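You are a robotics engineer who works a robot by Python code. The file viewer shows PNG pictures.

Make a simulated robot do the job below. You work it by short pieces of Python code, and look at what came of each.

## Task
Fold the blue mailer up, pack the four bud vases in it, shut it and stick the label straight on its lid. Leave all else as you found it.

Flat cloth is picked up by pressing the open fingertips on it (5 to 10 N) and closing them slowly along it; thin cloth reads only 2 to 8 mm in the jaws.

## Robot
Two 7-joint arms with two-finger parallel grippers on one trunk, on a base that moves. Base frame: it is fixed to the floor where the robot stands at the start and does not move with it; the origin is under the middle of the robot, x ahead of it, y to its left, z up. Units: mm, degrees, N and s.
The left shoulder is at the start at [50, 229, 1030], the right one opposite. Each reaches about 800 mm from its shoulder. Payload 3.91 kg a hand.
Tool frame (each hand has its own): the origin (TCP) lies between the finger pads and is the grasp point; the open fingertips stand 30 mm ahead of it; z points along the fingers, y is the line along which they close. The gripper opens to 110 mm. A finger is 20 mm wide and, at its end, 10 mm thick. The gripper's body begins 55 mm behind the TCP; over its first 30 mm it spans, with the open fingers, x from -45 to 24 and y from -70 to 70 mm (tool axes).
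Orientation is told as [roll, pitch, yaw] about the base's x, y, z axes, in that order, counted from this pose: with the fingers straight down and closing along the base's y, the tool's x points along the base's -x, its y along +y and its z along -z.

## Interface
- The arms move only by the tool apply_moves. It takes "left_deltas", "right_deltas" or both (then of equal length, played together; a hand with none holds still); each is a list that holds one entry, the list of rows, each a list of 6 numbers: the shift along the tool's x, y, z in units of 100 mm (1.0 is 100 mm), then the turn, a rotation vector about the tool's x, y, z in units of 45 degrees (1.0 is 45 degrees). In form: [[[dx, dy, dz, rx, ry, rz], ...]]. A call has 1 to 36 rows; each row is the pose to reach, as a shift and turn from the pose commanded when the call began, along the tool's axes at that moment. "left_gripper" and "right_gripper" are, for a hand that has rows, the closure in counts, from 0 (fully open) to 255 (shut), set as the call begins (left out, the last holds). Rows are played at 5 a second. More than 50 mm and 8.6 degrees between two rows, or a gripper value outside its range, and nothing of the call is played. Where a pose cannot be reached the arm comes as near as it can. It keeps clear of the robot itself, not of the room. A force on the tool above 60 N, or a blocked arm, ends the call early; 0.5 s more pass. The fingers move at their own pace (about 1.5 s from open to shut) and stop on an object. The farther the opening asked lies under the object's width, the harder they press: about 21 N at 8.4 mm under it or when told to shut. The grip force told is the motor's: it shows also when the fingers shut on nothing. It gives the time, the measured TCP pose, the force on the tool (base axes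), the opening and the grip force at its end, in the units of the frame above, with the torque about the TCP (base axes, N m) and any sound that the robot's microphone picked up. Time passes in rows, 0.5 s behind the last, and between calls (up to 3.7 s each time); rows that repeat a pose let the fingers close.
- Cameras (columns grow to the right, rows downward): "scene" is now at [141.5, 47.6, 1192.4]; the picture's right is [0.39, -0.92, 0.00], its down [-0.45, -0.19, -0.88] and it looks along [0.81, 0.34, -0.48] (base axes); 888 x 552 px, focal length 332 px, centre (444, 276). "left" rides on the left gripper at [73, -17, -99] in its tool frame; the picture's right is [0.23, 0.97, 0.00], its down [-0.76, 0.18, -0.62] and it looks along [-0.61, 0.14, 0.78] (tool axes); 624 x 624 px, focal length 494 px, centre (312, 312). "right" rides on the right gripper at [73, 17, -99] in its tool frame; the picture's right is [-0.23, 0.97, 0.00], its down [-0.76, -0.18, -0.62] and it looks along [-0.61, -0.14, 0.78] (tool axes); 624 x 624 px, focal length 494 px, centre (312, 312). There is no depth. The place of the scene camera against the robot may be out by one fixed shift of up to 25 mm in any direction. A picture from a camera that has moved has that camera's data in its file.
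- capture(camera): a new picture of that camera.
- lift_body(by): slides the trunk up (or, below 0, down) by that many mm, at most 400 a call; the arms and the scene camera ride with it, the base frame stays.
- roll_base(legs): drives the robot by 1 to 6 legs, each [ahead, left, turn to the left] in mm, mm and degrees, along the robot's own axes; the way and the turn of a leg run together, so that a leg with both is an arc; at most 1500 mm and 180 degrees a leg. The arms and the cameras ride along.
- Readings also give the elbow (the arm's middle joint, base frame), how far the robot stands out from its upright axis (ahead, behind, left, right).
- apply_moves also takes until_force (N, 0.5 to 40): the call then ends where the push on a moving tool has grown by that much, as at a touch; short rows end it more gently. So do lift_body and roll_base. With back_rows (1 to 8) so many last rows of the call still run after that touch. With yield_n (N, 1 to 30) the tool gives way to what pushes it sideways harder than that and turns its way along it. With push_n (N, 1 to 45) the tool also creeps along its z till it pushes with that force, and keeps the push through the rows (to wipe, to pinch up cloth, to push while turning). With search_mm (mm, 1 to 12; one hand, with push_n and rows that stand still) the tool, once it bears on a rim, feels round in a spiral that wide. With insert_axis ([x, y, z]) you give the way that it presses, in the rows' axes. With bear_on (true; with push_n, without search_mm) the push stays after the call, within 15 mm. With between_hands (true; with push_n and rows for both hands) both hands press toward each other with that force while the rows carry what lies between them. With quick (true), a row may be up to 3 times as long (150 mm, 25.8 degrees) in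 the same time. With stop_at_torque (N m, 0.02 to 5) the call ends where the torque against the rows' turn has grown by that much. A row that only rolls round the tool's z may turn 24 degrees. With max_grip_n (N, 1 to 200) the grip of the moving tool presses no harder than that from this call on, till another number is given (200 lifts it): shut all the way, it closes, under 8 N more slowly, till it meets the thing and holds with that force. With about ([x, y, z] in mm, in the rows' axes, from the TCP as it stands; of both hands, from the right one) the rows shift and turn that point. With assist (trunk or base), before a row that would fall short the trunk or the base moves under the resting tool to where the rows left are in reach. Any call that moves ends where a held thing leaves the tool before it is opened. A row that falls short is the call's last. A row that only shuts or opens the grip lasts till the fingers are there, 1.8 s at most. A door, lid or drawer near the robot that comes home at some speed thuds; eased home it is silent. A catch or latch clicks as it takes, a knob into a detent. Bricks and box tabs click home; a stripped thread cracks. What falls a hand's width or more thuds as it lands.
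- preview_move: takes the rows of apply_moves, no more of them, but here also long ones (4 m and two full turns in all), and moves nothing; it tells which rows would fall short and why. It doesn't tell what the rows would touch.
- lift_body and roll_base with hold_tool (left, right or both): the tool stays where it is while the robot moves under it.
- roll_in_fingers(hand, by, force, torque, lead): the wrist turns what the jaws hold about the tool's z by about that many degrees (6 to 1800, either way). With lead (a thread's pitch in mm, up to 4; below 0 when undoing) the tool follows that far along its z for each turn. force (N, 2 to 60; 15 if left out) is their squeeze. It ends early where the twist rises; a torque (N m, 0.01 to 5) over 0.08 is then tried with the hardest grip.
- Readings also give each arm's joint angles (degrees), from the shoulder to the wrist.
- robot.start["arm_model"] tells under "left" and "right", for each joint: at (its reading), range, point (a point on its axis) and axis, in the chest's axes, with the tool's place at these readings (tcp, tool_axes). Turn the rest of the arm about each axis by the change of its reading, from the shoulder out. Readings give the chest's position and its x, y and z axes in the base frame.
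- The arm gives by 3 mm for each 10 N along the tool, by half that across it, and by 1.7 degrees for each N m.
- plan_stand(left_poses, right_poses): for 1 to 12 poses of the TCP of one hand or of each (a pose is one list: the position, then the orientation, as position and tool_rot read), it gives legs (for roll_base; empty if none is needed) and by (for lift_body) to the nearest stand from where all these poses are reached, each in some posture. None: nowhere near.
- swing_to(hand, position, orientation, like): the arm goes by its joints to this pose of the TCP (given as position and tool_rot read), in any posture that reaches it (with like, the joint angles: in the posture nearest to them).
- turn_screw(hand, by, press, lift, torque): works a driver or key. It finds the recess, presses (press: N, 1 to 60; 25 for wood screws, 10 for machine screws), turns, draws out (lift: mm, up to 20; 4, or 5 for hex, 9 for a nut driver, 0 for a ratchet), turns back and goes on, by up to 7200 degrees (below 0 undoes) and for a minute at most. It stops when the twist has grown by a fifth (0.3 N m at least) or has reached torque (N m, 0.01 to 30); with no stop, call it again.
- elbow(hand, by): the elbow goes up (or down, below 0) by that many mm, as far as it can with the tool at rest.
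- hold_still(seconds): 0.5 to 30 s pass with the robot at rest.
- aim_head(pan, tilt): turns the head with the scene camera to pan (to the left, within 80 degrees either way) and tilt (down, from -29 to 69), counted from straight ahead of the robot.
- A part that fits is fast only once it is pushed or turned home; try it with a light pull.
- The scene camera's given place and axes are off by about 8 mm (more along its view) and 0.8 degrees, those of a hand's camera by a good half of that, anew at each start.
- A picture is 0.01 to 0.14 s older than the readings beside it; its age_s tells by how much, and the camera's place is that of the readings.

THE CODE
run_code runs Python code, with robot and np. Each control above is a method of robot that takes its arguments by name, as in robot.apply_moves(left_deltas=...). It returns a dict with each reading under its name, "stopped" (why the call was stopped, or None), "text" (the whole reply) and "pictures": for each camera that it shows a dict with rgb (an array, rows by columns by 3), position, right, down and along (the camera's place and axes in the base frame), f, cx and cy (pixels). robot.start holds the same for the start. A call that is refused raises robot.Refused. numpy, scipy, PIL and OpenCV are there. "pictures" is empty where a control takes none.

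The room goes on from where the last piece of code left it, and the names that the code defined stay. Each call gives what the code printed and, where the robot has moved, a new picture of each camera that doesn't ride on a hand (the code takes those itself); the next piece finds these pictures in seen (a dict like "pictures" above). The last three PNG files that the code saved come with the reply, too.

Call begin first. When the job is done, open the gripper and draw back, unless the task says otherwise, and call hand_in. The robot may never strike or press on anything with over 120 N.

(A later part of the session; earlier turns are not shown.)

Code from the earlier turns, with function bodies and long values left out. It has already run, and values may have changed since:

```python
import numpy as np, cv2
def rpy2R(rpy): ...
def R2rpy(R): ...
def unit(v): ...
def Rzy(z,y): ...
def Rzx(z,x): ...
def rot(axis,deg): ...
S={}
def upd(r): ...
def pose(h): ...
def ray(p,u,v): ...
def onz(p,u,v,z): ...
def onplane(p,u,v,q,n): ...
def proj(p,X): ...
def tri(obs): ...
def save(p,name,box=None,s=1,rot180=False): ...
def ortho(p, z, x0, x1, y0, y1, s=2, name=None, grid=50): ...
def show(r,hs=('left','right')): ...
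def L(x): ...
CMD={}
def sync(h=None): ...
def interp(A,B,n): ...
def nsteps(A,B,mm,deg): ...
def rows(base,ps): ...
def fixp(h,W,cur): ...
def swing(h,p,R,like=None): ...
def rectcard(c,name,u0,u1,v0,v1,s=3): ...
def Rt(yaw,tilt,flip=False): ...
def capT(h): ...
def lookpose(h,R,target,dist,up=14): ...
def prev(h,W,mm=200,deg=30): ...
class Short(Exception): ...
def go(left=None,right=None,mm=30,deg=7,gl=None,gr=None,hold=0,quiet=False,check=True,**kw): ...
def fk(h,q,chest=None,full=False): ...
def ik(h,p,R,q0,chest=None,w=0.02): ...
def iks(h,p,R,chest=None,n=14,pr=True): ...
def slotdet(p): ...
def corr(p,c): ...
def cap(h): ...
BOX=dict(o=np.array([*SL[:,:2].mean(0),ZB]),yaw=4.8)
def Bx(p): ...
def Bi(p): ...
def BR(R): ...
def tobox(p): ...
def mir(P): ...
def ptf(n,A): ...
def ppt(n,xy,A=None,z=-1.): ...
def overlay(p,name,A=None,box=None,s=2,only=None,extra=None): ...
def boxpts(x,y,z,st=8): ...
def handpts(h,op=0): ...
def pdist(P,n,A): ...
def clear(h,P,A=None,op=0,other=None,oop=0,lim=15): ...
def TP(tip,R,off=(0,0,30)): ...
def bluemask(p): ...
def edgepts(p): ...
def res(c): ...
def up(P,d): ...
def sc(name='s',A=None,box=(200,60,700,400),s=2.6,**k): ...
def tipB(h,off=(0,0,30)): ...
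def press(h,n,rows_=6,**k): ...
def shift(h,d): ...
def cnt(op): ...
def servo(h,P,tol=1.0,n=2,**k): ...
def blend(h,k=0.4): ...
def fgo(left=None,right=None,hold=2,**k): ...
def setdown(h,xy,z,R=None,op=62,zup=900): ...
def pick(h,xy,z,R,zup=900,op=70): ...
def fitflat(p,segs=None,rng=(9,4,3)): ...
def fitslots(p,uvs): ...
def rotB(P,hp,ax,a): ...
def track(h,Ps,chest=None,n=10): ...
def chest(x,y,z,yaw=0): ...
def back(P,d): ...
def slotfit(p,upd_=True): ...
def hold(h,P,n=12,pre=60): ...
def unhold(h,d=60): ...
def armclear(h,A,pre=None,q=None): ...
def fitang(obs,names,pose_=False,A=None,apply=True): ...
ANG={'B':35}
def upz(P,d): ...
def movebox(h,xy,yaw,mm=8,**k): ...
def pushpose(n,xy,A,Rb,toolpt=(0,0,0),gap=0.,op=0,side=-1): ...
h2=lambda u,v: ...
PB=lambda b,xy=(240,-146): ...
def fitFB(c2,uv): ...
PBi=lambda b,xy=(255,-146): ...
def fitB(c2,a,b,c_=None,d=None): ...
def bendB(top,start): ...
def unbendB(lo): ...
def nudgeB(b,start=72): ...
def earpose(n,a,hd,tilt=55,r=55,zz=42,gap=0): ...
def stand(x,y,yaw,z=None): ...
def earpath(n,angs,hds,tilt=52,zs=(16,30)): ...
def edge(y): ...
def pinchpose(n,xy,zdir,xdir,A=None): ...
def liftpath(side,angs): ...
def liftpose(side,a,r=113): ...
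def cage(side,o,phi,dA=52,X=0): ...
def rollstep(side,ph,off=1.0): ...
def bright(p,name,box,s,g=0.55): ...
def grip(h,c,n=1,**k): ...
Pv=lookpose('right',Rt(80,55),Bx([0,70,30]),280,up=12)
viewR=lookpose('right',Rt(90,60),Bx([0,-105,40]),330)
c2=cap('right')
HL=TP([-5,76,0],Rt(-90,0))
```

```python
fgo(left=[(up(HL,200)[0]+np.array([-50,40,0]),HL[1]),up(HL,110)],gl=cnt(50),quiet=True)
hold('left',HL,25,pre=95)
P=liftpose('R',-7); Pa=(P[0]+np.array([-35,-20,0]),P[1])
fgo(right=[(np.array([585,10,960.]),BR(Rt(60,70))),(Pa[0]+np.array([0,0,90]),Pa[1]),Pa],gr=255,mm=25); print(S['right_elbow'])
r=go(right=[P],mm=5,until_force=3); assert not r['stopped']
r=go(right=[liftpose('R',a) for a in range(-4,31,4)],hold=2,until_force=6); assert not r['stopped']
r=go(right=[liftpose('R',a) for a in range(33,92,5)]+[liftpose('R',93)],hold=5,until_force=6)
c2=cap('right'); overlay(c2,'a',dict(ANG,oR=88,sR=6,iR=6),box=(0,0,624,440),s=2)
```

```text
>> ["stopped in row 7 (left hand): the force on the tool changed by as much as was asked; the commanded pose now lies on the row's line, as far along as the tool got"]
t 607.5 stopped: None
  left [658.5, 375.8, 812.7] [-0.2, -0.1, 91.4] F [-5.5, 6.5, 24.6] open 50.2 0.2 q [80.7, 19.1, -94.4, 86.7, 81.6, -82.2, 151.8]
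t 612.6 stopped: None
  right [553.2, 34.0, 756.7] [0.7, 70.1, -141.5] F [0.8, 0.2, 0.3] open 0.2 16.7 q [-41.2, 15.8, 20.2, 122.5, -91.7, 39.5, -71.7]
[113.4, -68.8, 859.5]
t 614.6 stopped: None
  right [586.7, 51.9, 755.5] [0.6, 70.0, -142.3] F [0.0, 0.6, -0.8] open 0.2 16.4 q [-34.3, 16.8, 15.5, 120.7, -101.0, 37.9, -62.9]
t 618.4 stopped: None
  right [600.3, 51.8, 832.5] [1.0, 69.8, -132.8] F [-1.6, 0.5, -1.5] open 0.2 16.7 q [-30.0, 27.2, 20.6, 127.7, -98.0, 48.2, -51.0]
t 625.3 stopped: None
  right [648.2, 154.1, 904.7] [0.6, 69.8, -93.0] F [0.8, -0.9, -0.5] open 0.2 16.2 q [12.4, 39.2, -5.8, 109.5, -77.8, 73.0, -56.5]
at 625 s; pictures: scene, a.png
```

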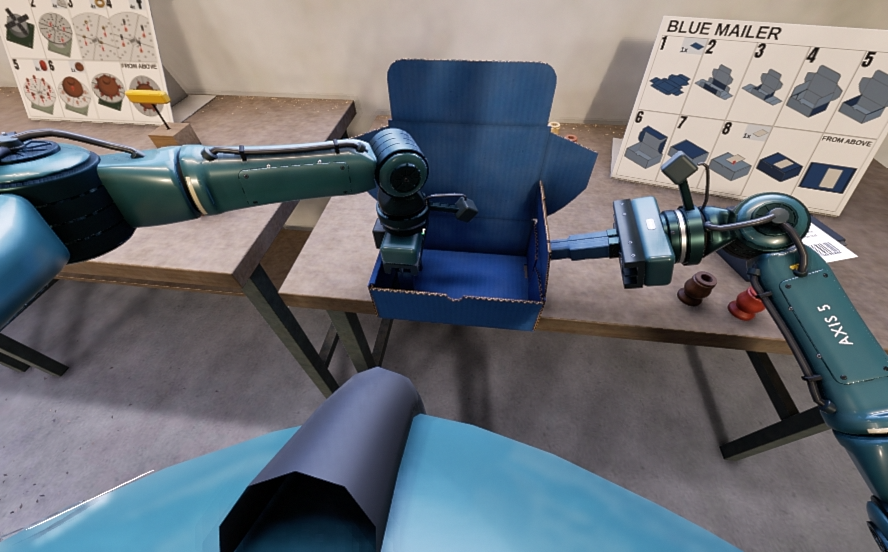

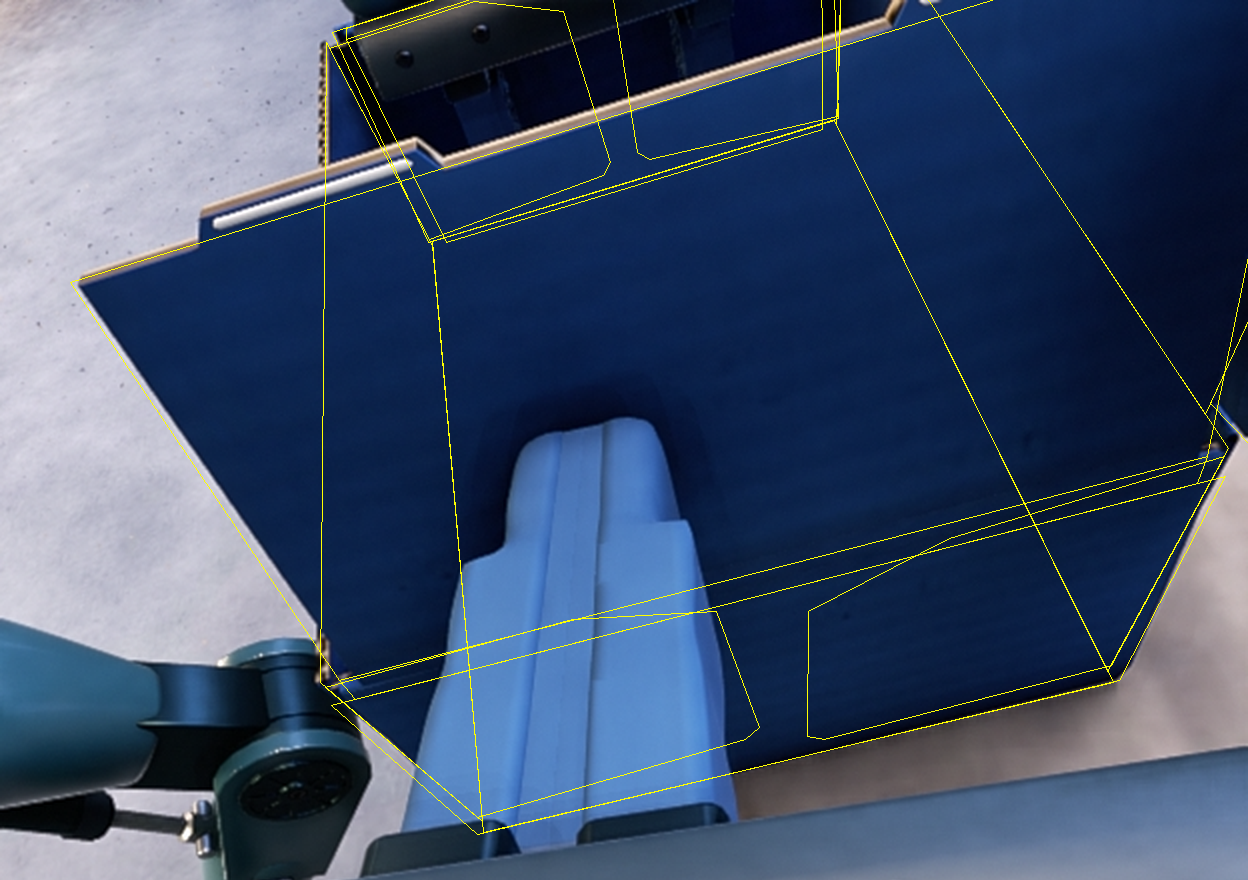

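```python
go(right=[liftpose('R',a) for a in range(85,44,-5)],hold=1,quiet=True)
fgo(right=[up(back(CMD['right'],50),30),(np.array([600,20,1060.]),BR(Rt(70,45)))],quiet=True)
ANG.update(oR=55,sR=0,iR=0,eFR=90,eBR=89)
Pw=(np.array([620,50,1060.]),cage('R',90,120)[0][1])
swing('right',*Pw,like=[70,55,-65,110,105,-80,45])
ST=[(51,0),(60,0),(75,0),(90,0)]+[(90,p) for p in range(15,181,15)]
for o,ph in ST:
    P,op,A=cage('R',o,ph); print(o,ph,P[0],round(op),clear('right',P,A,op=op,lim=8,other=CMD['left'],oop=50))
Pa=up(back(cage('R',51,0)[0],45),5)
_=prev('right',[up(Pa,80),Pa]+[cage('R',*s)[0] for s in ST],mm=50,deg=15)
```

```text
t 634.9 stopped: None
  right [620.8, 49.8, 1060.7] [25.8, -0.2, 1.4] F [0.5, -0.2, -0.3] open 0.2 16.5 q [80.3, 71.0, -52.3, 111.6, 115.0, -97.4, 53.5]
51 0 [672.6  36.6 865.3] 86 {'f:iR': 0.5, 'zf': 23.6, 'zb': 64.0, 'hands': 177.0}
60 0 [672.2  53.7 879.2] 86 {'f:iR': 0.5, 'zf': 37.4, 'zb': 78.0, 'hands': 160.0}
75 0 [671.3  86.9 895.8] 86 {'f:iR': 0.5, 'zf': 54.1, 'zb': 95.0, 'hands': 127.0}
90 0 [670.4 123.8 902.9] 86 {'f:iR': 0.5, 'zf': 61.2, 'zb': 102.0, 'hands': 90.0}
90 15 [670.  140.5 902.6] 86 {'f:iR': 0.5, 'zf': 60.8, 'zb': 102.0, 'hands': 73.0}
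90 30 [669.6 156.6 897.3] 86 {'f:iR': 0.5, 'zf': 55.6, 'zb': 96.0, 'hands': 57.0}
90 45 [669.3 169.8 888.3] 86 {'f:iR': 0.5, 'zf': 46.6, 'zb': 87.0, 'hands': 44.0}
90 60 [669.  179.1 877.4] 86 {'f:iR': 0.5, 'zf': 35.7, 'zb': 76.0, 'hands': 35.0}
90 75 [668.9 185.4 867.5] 85 {'f:eBR': 3.2, 'f:oR': 1.5, 'f:iR': 0.5, 'zf': 27.0, 'zb': 70.0, 'hands': 28.0}
90 90 [668.8 189.7 862.6] 78 {'f:eBR': 3.2, 'f:oR': 1.5, 'f:iR': 0.5, 'zf': 26.5, 'zb': 77.0, 'hands': 27.0}
90 105 [668.7 192.4 857.1] 70 {'f:eBR': 3.2, 'f:oR': 1.5, 'f:iR': 0.5, 'zf': 26.0, 'zb': 84.0, 'hands': 34.0}
90 120 [668.7 193.5 851.5] 60 {'f:eBR': 3.2, 'f:oR': 1.5, 'f:iR': 0.5, 'zf': 25.6, 'zb': 89.0, 'hands': 38.0}
90 135 [668.7 193.4 846.6] 49 {'f:eBR': 3.2, 'f:oR': 1.5, 'f:iR': 0.5, 'zf': 25.9, 'zb': 95.0, 'hands': 28.0}
90 150 [668.7 192.  842.4] 37 {'f:eBR': 3.2, 'f:oR': 1.5, 'f:iR': 0.5, 'zf': 26.1, 'zb': 102.0, 'hands': 21.0}
90 165 [668.8 189.7 839.2] 24 {'f:eBR': 3.2, 'f:oR': 1.5, 'f:iR': 0.5, 'zf': 26.4, 'zb': 108.0, 'hands': 15.0}
90 180 [668.9 184.9 837. ] 11 {'f:eBR': 3.2, 'f:oR': 1.5, 'f:sR': 0.7, 'f:iR': 0.5, 'zf': 25.5, 'zb': 110.0, 'hands': 16.0}
every row is in reach
at 635 s; pictures: scene
```

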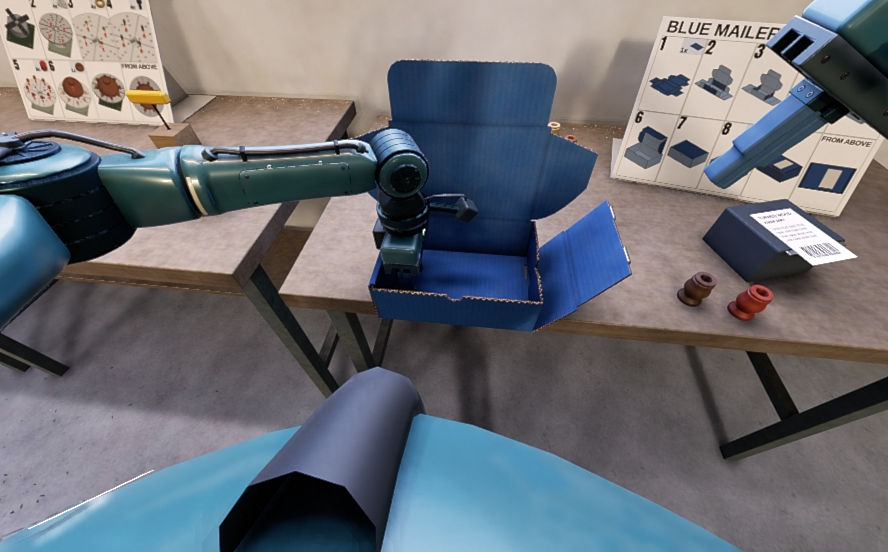

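```python
op=cage('R',51,0)[1]
fgo(right=[up(Pa,80),Pa],gr=cnt(op+1),mm=25,hold=3)
c2=cap('right'); overlay(c2,'c',box=(0,0,624,440),s=1.5)
r=go(right=[cage('R',51,0)[0]],mm=10,until_force=5); assert not r['stopped']
r=go(right=[cage('R',*s)[0] for s in [(56,0),(62,0),(69,0),(76,0),(83,0),(90,0)]],hold=1,until_force=8); assert not r['stopped']
r=go(right=[cage('R',90,p)[0] for p in range(10,61,10)],hold=3,until_force=8); assert not r['stopped']
for ph in [72,84,93,101,109,116,123,130,136,142,148,154,160]:
    r=rollstep('R',ph,off=0.5)
    if r['stopped'] or np.linalg.norm(S['right_force'])>9: break
A=dict(ANG,oR=90,sR=ph/2,iR=ph/2)
c=cap('right'); overlay(c,'a',A,box=(0,0,624,440),s=2); p=sc('b',A,box=(340,120,640,380),s=4)
```

```text
t 637.4 stopped: None
  right [674.5, 1.9, 897.2] [50.9, -0.3, 1.6] F [0.5, 0.1, 0.6] open 87.3 0.0 q [50.3, 77.1, -57.3, 93.0, 132.0, -70.6, 8.5]
t 639.9 stopped: None
  right [673.6, 36.5, 865.2] [50.9, -0.2, 1.6] F [-0.9, 0.3, -0.4] open 87.3 0.1 q [50.6, 73.8, -62.2, 95.1, 129.6, -63.8, 9.5]
t 644.2 stopped: None
  right [671.4, 123.6, 903.1] [50.9, -0.2, 1.6] F [-0.4, 0.0, -1.6] open 86.9 0.1 q [56.6, 66.6, -62.0, 103.9, 120.0, -59.6, 28.5]
t 647.5 stopped: None
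  right [670.3, 178.8, 878.6] [51.2, -0.2, 1.4] F [1.7, -0.6, 2.7] open 87.5 0.8 q [57.4, 59.3, -66.7, 104.3, 113.2, -53.4, 34.4]
72 op 85.7 86.0 grip 0.7 F [1.1, -0.3, 1.9] None
84 op 80.7 81.3 grip 0.2 F [-1.0, -1.0, 2.1] None
93 op 76.3 76.2 grip 0.6 F [1.8, -1.1, 2.8] None
101 op 71.9 72.4 grip 0.1 F [0.2, -0.5, 2.3] None
109 op 67.1 67.5 grip 0.5 F [0.1, 0.8, 2.7] None
116 op 62.6 63.1 grip 0.7 F [0.3, 0.8, 1.7] None
123 op 57.7 55.8 grip 0.9 F [0.2, 0.2, 2.0] None
130 op 52.6 52.3 grip 0.8 F [-0.1, 1.4, 2.6] None
136 op 48.0 46.3 grip 1.9 F [-0.7, 0.7, 3.4] None
142 op 43.3 42.7 grip 0.9 F [-0.4, 0.7, 3.0] None
148 op 38.4 36.9 grip 1.1 F [0.1, 1.1, 2.5] None
154 op 33.4 33.3 grip 1.1 F [-0.5, 1.1, 2.8] None
160 op 28.2 26.5 grip 1.7 F [-0.5, 0.6, -0.5] None
at 657 s; pictures: scene, c.png, a.png, b.png
```

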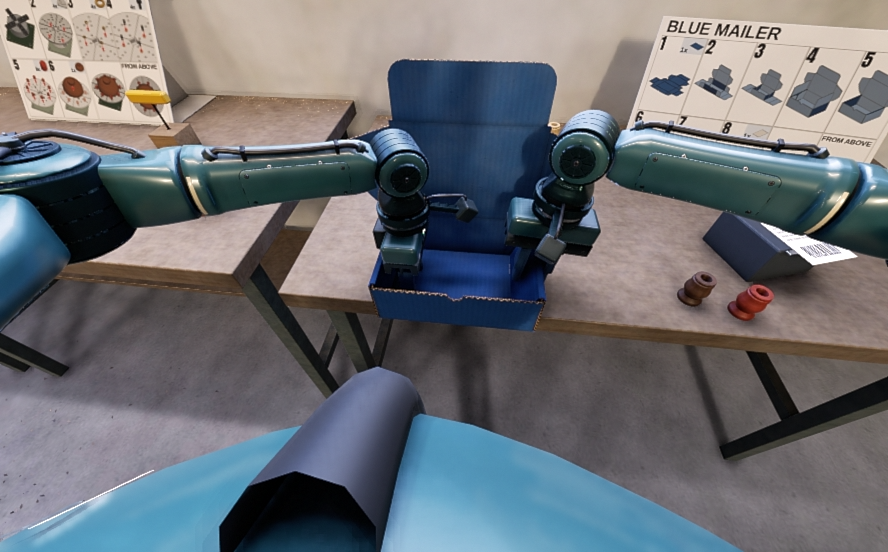

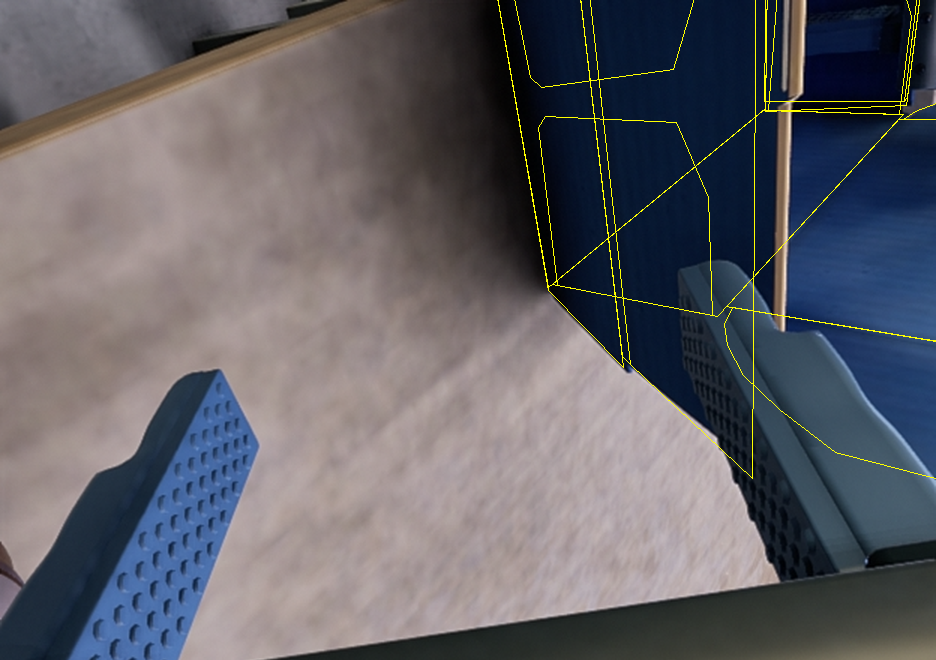

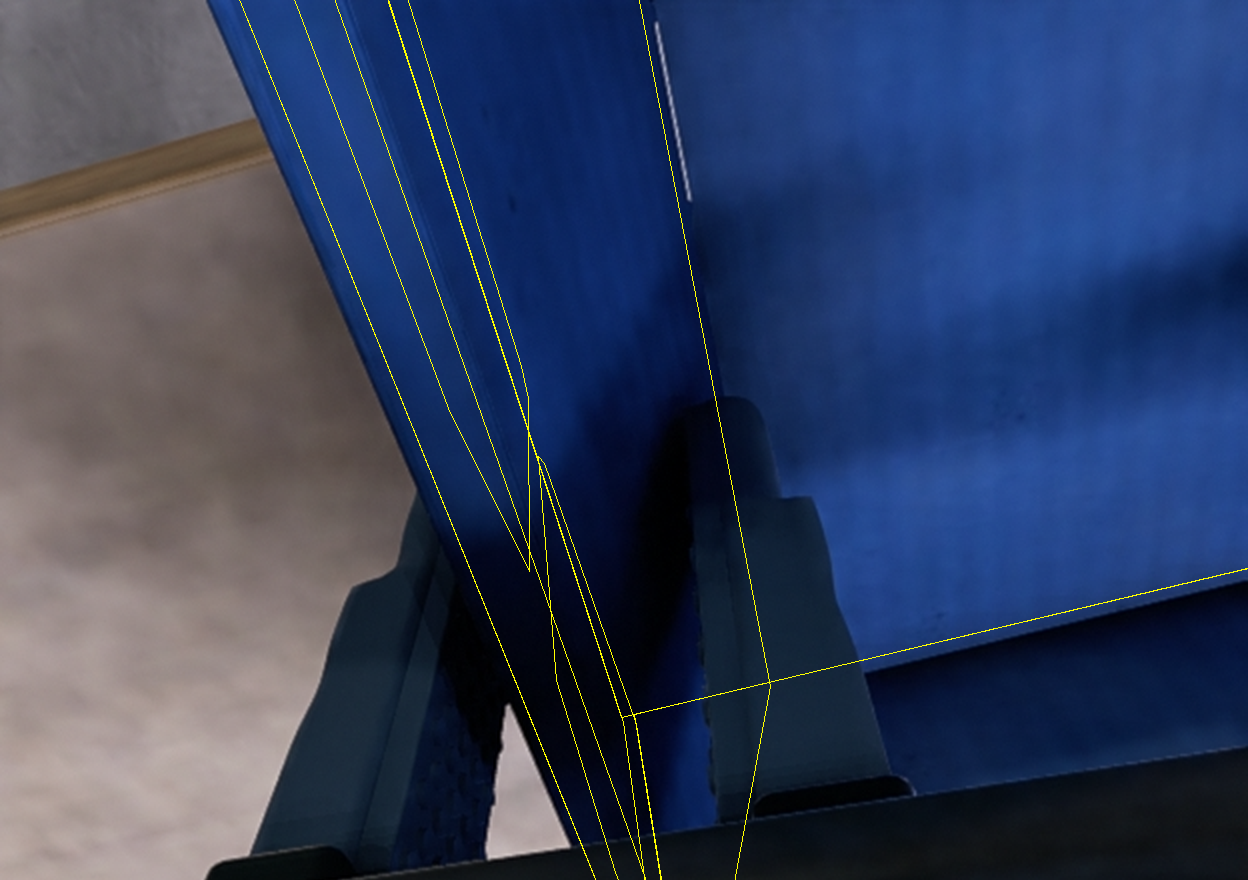

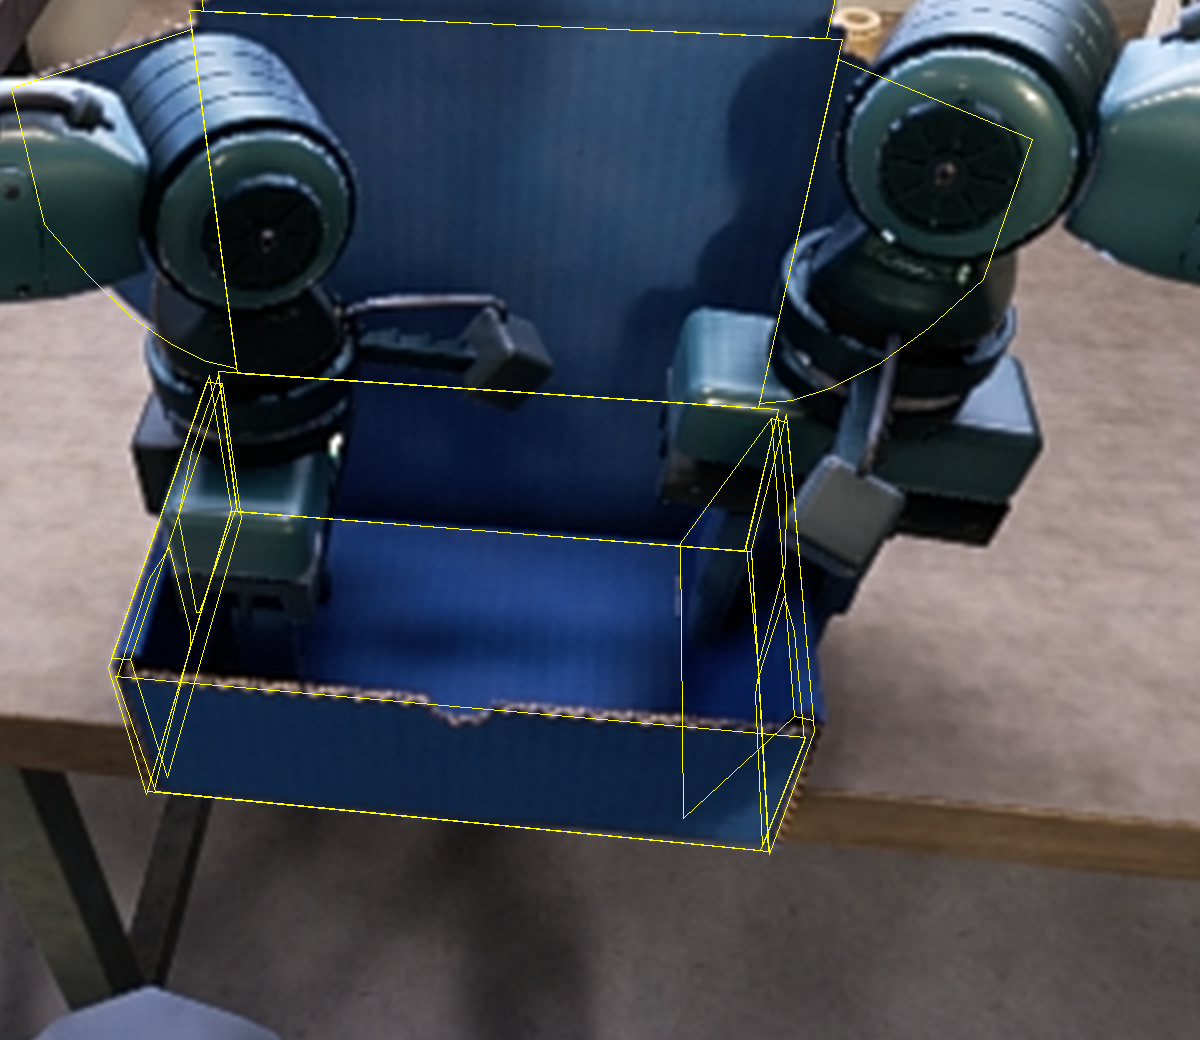

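```python
import inspect
print(S.keys())
for h in ('left','right'):
    p=pose(h); print(h, np.round(p[0],1), np.round(p[1],2))
print(BOX, ANG)
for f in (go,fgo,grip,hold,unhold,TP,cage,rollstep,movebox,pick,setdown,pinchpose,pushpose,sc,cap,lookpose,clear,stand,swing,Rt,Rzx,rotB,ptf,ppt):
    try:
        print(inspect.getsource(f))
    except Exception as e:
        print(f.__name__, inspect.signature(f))
```

```text
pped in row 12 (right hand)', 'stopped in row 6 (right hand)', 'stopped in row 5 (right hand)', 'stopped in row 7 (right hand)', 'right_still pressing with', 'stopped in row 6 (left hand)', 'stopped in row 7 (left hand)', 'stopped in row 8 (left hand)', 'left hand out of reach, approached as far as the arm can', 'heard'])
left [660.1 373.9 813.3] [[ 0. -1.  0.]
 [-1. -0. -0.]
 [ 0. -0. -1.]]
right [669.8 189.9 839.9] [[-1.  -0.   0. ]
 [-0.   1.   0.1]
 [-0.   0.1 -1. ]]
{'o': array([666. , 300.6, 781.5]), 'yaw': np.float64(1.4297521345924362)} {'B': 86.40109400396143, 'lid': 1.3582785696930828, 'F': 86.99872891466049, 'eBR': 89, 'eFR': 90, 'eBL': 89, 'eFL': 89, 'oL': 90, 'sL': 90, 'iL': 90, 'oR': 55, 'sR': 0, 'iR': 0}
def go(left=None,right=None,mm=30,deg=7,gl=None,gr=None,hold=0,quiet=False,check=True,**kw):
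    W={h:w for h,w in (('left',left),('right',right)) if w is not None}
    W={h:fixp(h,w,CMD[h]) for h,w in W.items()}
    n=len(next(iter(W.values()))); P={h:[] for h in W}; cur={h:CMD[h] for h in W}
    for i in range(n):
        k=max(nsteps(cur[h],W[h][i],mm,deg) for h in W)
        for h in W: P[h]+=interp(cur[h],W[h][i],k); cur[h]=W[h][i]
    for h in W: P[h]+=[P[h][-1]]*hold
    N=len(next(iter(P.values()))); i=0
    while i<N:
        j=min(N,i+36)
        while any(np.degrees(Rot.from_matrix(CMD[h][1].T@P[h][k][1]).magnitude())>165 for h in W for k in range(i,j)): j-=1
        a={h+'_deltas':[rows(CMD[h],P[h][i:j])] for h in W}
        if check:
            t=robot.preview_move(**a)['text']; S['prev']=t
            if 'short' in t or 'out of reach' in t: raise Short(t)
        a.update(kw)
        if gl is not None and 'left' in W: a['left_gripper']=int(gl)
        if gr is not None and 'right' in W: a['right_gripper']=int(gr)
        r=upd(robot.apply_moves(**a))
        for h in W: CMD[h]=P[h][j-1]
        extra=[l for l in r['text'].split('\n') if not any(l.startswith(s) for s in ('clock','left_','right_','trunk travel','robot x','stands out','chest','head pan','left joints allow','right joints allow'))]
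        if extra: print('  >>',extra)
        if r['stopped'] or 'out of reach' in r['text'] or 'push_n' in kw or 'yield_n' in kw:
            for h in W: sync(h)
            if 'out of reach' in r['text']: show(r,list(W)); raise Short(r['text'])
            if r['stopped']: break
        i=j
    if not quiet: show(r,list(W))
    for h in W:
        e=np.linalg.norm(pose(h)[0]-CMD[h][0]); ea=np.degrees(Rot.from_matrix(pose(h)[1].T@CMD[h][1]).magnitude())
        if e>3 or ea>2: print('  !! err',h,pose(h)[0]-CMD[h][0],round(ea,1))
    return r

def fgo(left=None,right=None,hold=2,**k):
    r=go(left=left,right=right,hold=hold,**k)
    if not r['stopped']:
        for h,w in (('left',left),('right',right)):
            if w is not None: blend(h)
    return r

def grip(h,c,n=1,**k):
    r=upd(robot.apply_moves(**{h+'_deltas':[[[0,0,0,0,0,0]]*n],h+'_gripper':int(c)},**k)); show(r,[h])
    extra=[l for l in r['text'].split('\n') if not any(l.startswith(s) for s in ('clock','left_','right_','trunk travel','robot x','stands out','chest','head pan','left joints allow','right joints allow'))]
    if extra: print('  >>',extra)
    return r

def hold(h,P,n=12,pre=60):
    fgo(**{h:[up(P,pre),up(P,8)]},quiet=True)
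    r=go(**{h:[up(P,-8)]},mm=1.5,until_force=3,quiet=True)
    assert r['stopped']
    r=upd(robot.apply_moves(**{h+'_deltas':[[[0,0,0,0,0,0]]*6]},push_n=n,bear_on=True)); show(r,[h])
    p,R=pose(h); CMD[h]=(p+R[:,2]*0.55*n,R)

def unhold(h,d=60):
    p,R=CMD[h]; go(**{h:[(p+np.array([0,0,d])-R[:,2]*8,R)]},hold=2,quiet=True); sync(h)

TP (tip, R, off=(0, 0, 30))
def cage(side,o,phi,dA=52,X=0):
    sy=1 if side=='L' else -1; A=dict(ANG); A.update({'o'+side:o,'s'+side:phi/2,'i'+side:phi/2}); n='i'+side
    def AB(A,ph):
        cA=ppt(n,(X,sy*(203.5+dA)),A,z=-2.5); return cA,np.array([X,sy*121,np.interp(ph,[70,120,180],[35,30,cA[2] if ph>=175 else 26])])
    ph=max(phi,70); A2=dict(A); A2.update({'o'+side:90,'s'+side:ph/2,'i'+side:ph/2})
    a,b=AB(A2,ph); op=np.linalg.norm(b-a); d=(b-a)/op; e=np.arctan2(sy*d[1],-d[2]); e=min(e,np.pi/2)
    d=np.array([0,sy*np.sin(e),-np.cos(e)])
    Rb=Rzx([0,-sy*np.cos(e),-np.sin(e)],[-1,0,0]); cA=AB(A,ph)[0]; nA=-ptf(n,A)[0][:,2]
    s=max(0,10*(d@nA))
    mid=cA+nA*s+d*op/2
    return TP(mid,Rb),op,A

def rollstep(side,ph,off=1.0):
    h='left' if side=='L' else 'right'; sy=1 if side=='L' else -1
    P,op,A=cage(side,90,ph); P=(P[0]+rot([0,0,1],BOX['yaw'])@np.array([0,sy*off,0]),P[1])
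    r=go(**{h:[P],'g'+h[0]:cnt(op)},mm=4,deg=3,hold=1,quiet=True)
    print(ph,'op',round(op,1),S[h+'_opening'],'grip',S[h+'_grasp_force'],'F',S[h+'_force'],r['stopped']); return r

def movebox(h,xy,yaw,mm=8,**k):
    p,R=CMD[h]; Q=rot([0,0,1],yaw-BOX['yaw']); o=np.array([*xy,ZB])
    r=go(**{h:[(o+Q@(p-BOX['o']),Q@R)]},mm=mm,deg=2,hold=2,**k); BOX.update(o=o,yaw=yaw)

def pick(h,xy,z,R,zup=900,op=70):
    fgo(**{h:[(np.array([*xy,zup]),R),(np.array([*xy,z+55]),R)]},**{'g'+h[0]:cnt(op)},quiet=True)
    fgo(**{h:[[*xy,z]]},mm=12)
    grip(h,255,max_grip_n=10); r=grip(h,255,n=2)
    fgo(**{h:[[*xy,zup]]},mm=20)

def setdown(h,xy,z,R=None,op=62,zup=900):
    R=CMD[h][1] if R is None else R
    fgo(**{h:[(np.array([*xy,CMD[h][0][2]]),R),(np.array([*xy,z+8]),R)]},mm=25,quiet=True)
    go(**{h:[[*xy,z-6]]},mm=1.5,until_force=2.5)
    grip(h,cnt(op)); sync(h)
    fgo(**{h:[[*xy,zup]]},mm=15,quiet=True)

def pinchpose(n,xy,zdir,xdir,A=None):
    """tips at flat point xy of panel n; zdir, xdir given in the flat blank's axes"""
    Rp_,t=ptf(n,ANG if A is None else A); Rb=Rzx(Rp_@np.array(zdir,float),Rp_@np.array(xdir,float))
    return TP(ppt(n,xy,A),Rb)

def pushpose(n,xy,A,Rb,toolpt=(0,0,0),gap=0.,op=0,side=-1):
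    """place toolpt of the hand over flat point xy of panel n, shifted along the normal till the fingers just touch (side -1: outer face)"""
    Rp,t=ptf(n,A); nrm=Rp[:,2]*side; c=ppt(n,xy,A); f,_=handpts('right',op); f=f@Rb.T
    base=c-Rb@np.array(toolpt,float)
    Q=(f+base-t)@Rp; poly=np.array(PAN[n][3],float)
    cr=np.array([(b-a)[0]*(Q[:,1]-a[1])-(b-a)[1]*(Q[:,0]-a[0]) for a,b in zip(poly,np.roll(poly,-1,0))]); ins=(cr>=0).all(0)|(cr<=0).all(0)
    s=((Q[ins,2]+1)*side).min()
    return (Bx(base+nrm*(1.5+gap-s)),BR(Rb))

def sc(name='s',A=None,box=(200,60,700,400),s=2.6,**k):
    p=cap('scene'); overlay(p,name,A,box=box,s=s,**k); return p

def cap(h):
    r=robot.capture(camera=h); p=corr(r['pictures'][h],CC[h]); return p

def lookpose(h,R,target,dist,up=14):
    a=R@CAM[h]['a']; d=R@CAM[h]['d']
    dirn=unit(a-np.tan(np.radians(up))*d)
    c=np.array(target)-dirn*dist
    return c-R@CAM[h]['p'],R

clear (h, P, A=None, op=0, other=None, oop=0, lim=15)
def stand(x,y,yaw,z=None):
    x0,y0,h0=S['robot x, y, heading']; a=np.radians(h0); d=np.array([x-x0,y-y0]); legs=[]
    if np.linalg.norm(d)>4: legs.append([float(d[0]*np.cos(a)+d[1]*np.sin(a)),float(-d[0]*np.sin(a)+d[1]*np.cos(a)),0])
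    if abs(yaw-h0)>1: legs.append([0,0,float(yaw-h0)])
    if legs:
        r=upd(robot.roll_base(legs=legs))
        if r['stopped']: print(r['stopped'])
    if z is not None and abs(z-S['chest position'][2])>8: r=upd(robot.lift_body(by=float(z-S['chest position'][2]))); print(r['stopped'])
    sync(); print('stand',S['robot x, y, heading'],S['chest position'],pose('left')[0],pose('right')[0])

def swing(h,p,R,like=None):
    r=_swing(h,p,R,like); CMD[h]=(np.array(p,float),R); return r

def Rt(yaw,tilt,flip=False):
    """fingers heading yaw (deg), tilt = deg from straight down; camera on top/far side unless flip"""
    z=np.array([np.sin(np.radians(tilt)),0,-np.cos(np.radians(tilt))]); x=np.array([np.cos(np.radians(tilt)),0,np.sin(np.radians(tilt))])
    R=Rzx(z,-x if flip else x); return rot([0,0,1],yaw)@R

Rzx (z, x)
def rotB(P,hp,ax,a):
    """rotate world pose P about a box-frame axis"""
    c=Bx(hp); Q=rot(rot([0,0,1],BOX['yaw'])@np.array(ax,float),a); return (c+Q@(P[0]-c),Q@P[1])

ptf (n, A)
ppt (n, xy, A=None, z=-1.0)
at 657 s; pictures: none, as the robot has not moved
```

```python
A=dict(ANG); A.update(oR=90,sR=80,iR=80)
p=cap('scene'); save(p['rgb'][100:420,180:680],'s',s=2.4) if 's' in inspect.signature(save).parameters else None
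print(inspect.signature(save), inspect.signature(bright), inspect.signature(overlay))
q=cap('right'); save(q['rgb'],'r')
print(S['right_opening'],S['right_force'],S['left_force'], tipB('right') if True else '')
```

```text
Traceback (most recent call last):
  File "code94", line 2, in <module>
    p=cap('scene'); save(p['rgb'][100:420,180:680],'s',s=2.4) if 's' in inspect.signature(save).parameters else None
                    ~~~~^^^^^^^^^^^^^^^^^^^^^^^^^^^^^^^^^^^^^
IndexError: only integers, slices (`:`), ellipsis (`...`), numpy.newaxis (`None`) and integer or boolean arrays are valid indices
at 657 s; pictures: none, as the robot has not moved
```

```python
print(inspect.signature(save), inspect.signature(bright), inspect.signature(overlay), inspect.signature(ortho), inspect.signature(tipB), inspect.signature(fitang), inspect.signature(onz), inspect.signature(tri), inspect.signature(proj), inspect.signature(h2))
A=dict(ANG); A.update(oR=90,sR=80,iR=80)
p=sc('s',A)
q=cap('right'); save(q,'r')
print(S['right_opening'],S['right_force'],S['left_force'], tipB('right'))
```

```text
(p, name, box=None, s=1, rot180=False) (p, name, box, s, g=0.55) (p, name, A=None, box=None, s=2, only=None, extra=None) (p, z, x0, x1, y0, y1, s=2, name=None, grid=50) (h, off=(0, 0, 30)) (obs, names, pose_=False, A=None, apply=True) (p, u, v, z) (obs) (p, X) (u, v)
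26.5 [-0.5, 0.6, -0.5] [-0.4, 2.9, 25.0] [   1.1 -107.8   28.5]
at 657 s; pictures: s.png, r.png
```

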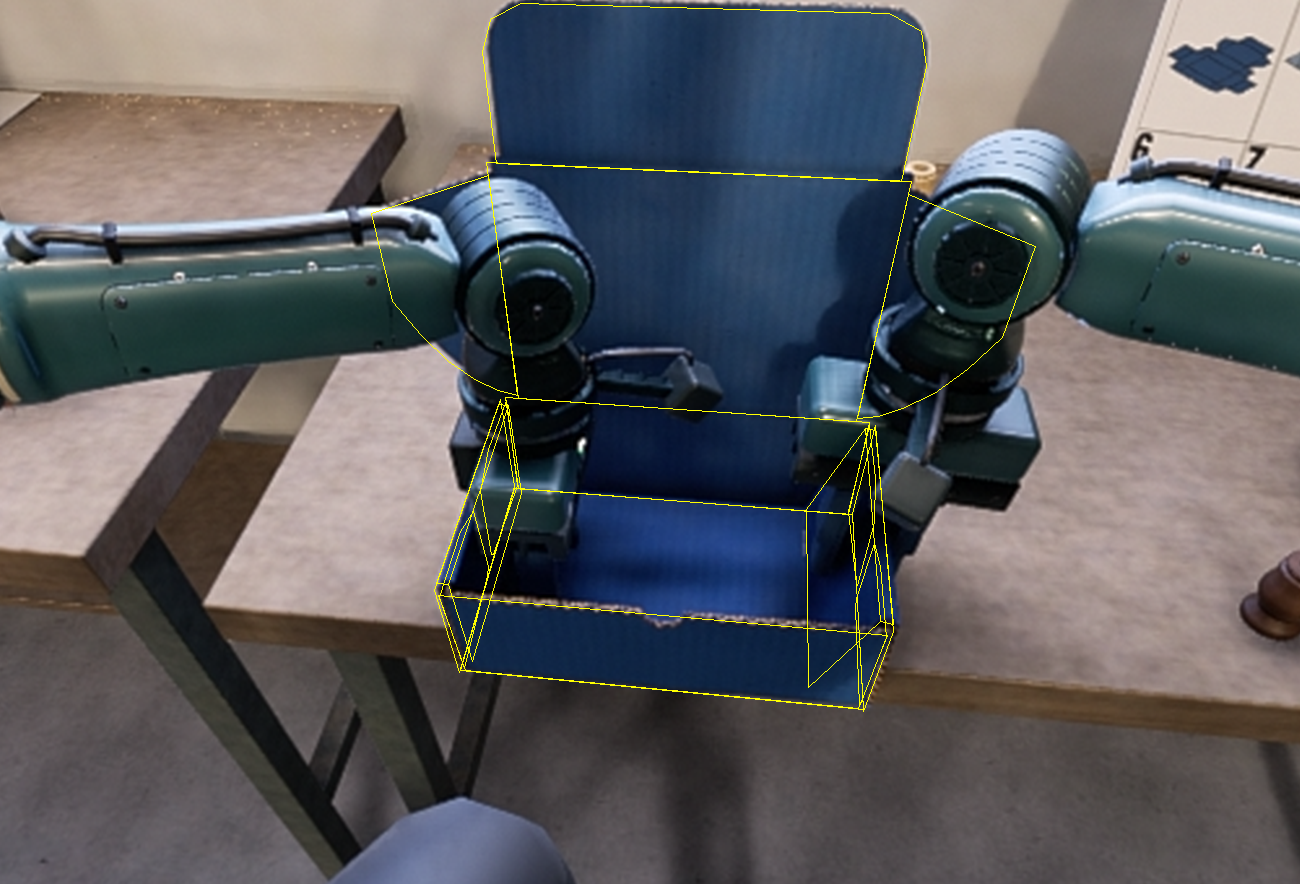

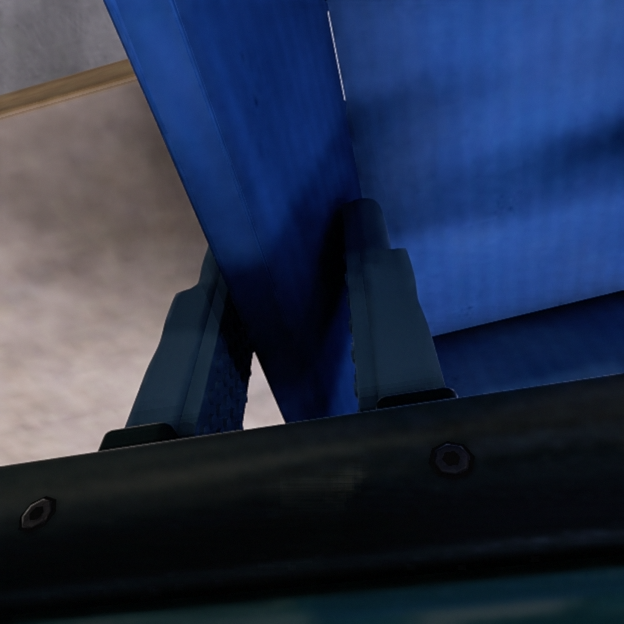

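```python
rollstep('R',165,off=0)
unhold('left',110)
print(pose('left')[0])
fgo(left=[pose('left')[0]+np.array([-40,70,20])],quiet=True)
Rcb=Rzx([0,0,-1],[-1,0,0])
go(right=[TP([0,-107.5,22],Rcb)],gr=cnt(30),mm=3,hold=1)
go(right=[TP([0,-104.5,12],Rcb)],gr=cnt(36),mm=3,hold=1)
go(right=[TP([0,-104,5],Rcb)],mm=2,hold=2,until_force=6)
print(tipB('right'))
A=dict(ANG); A.update(oR=90,sR=85,iR=85)
p=sc('s',A)
q=cap('right'); save(q,'r')
```

```text
165 op 23.9 25.3 grip 2.6 F [-1.0, 2.5, 2.7] None
[661.  376.6 917. ]
t 661.4 stopped: None
  right [670.6, 193.4, 833.3] [0.0, -0.1, 1.5] F [0.4, -1.9, 2.9] open 30.5 1.6 q [77.1, 36.7, -87.3, 100.0, 78.9, -86.8, 70.1]
t 663.2 stopped: None
  right [668.2, 195.6, 822.7] [0.1, -0.2, 1.5] F [0.5, 0.5, 0.6] open 36.2 1.5 q [76.0, 36.3, -87.7, 100.0, 77.8, -85.9, 70.6]
t 664.6 stopped: None
  right [668.0, 194.9, 817.3] [0.1, -0.1, 1.5] F [0.3, -0.2, 1.3] open 36.2 1.3 q [75.4, 36.2, -87.9, 99.5, 77.2, -85.3, 70.4]
[  -0.6 -105.7    5.8]
at 665 s; pictures: scene, s.png, r.png
```

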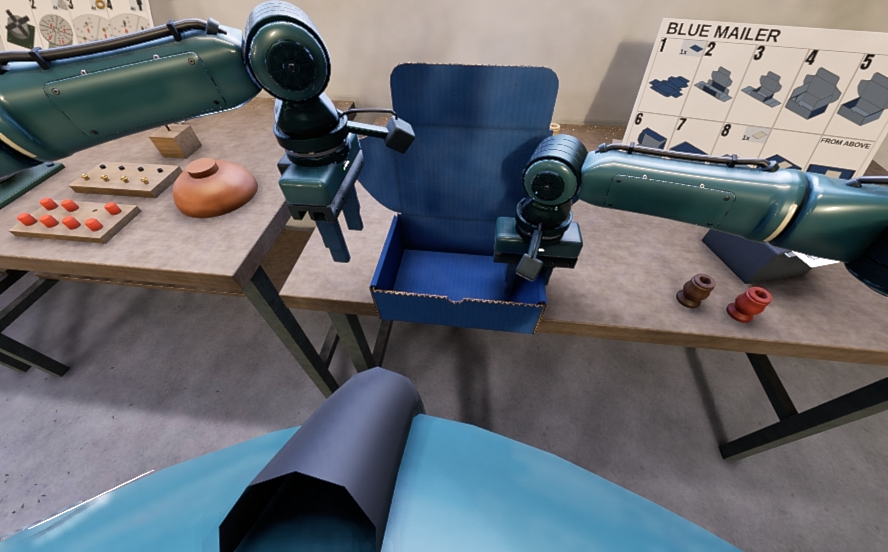

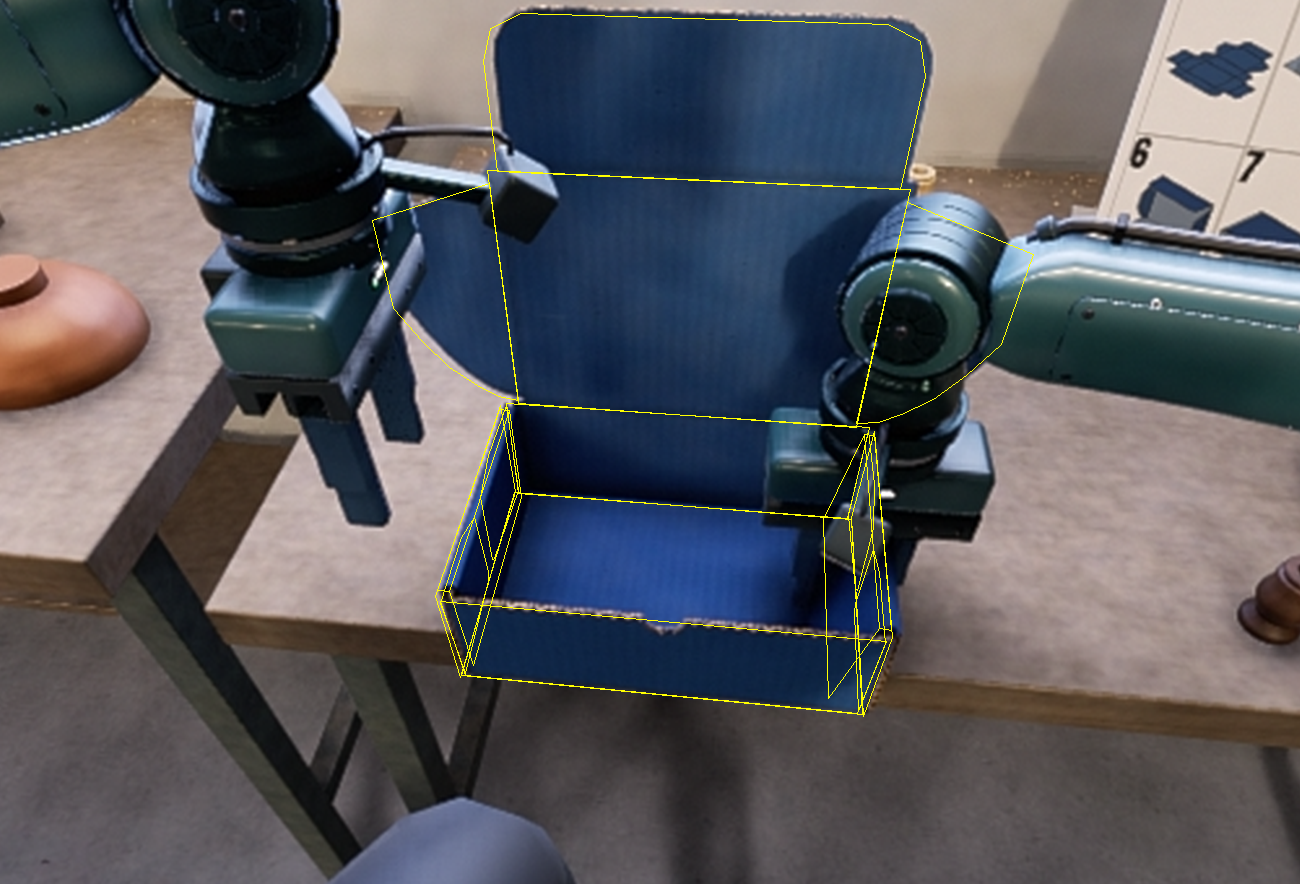

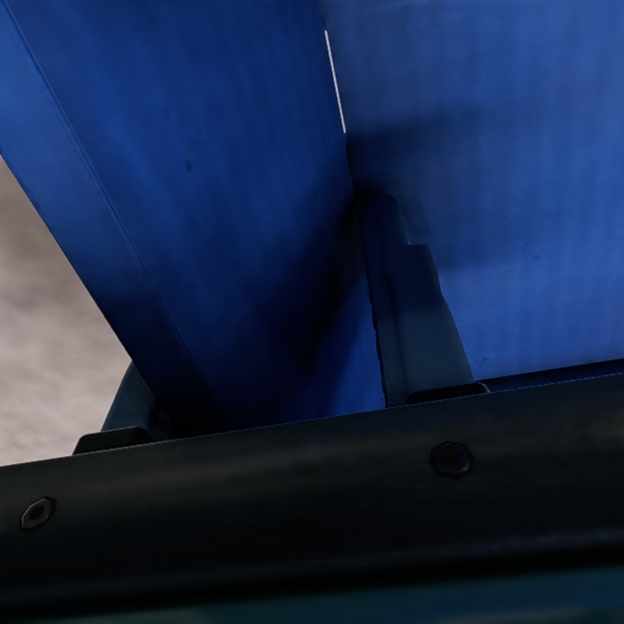

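```python
S.pop('heard',None)
for op in (28,22,16,10,0):
    r=grip('right',cnt(op),n=3)
r=grip('right',255,n=10,max_grip_n=200)
print(S.get('heard'))
q=cap('right'); save(q,'r')
```

```text
t 665.8 stopped: None
  right [667.9, 194.8, 817.6] [0.5, 0.4, 1.4] F [-0.2, -0.6, 0.3] open 30.4 4.3 q [75.3, 36.3, -87.7, 99.3, 77.7, -85.3, 70.1]
t 667.0 stopped: None
  right [668.1, 195.4, 817.5] [0.7, 0.1, 1.4] F [0.3, -1.8, 2.2] open 27.3 13.1 q [75.3, 36.3, -87.6, 99.4, 77.7, -85.1, 70.1]
t 668.1 stopped: None
  right [668.1, 194.9, 817.0] [1.2, 0.3, 1.4] F [0.3, -1.4, 2.9] open 24.0 18.5 q [75.1, 36.6, -87.5, 99.5, 77.7, -84.8, 69.9]
t 668.9 stopped: None
  right [668.1, 195.0, 817.0] [1.2, 0.3, 1.4] F [0.4, -1.1, 2.3] open 23.7 18.9 q [75.1, 36.6, -87.5, 99.5, 77.7, -84.8, 69.9]
t 669.7 stopped: None
  right [668.1, 195.1, 817.0] [1.0, 0.2, 1.5] F [0.5, -0.8, 2.4] open 23.8 18.1 q [75.1, 36.5, -87.5, 99.5, 77.7, -84.8, 70.0]
t 671.8 stopped: None
  right [668.1, 195.0, 817.0] [1.0, 0.2, 1.5] F [0.3, -1.0, 2.3] open 23.2 16.7 q [75.1, 36.5, -87.5, 99.5, 77.7, -84.9, 70.0]
None
at 672 s; pictures: scene, r.png
```

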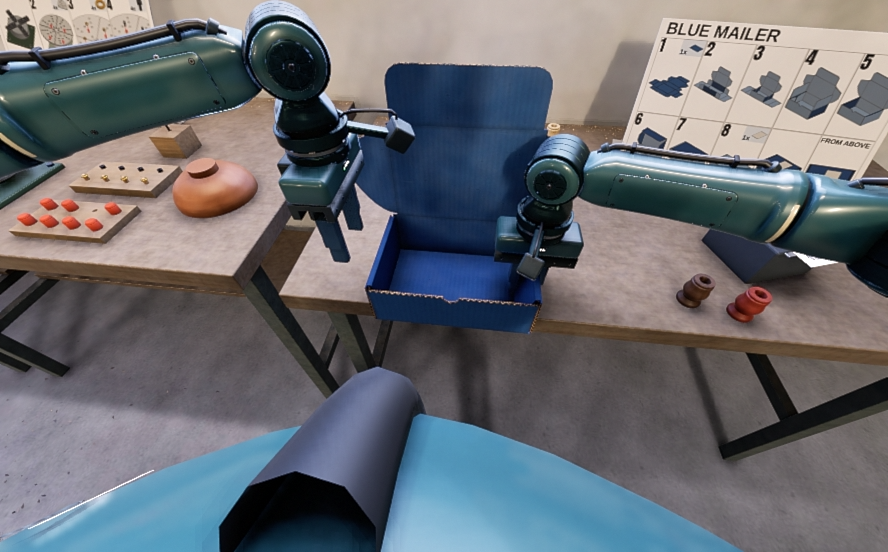

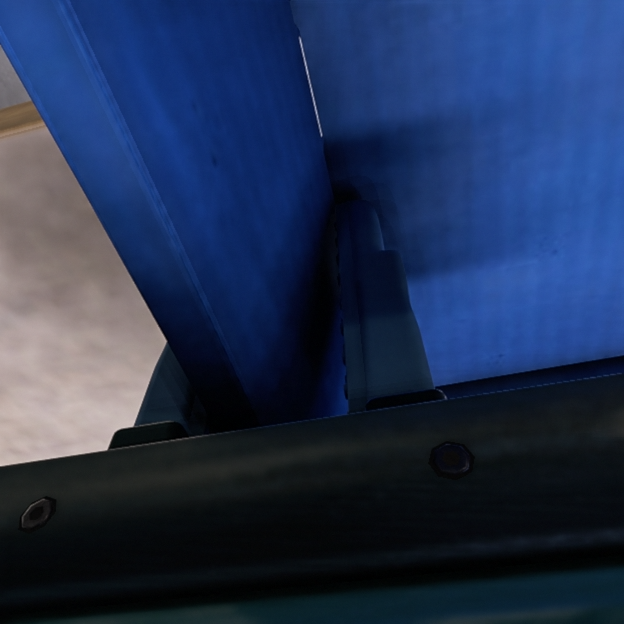

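```python
for i in range(3):
    r=grip('right',255,n=8)
print(S.get('heard'))
A=dict(ANG); A.update(oR=90,sR=85,iR=85)
p=cap('scene'); bright(p,'s',(350,190,600,350),5)
q=cap('left'); save(q,'l')
```

```text
t 673.5 stopped: None
  right [667.9, 195.2, 817.1] [0.6, 0.1, 1.4] F [0.0, -1.6, 3.4] open 18.4 17.9 q [75.2, 36.3, -87.6, 99.5, 77.5, -85.2, 70.3]
t 675.2 stopped: None
  right [667.9, 195.1, 817.1] [0.6, 0.1, 1.4] F [-0.7, -2.6, 2.3] open 18.0 17.3 q [75.3, 36.2, -87.7, 99.5, 77.4, -85.3, 70.3]
t 676.9 stopped: None
  right [667.9, 195.0, 817.1] [0.5, 0.1, 1.4] F [0.3, -1.8, 2.1] open 17.4 15.8 q [75.3, 36.2, -87.7, 99.5, 77.4, -85.3, 70.3]
None
at 677 s; pictures: scene, s.png, l.png
```

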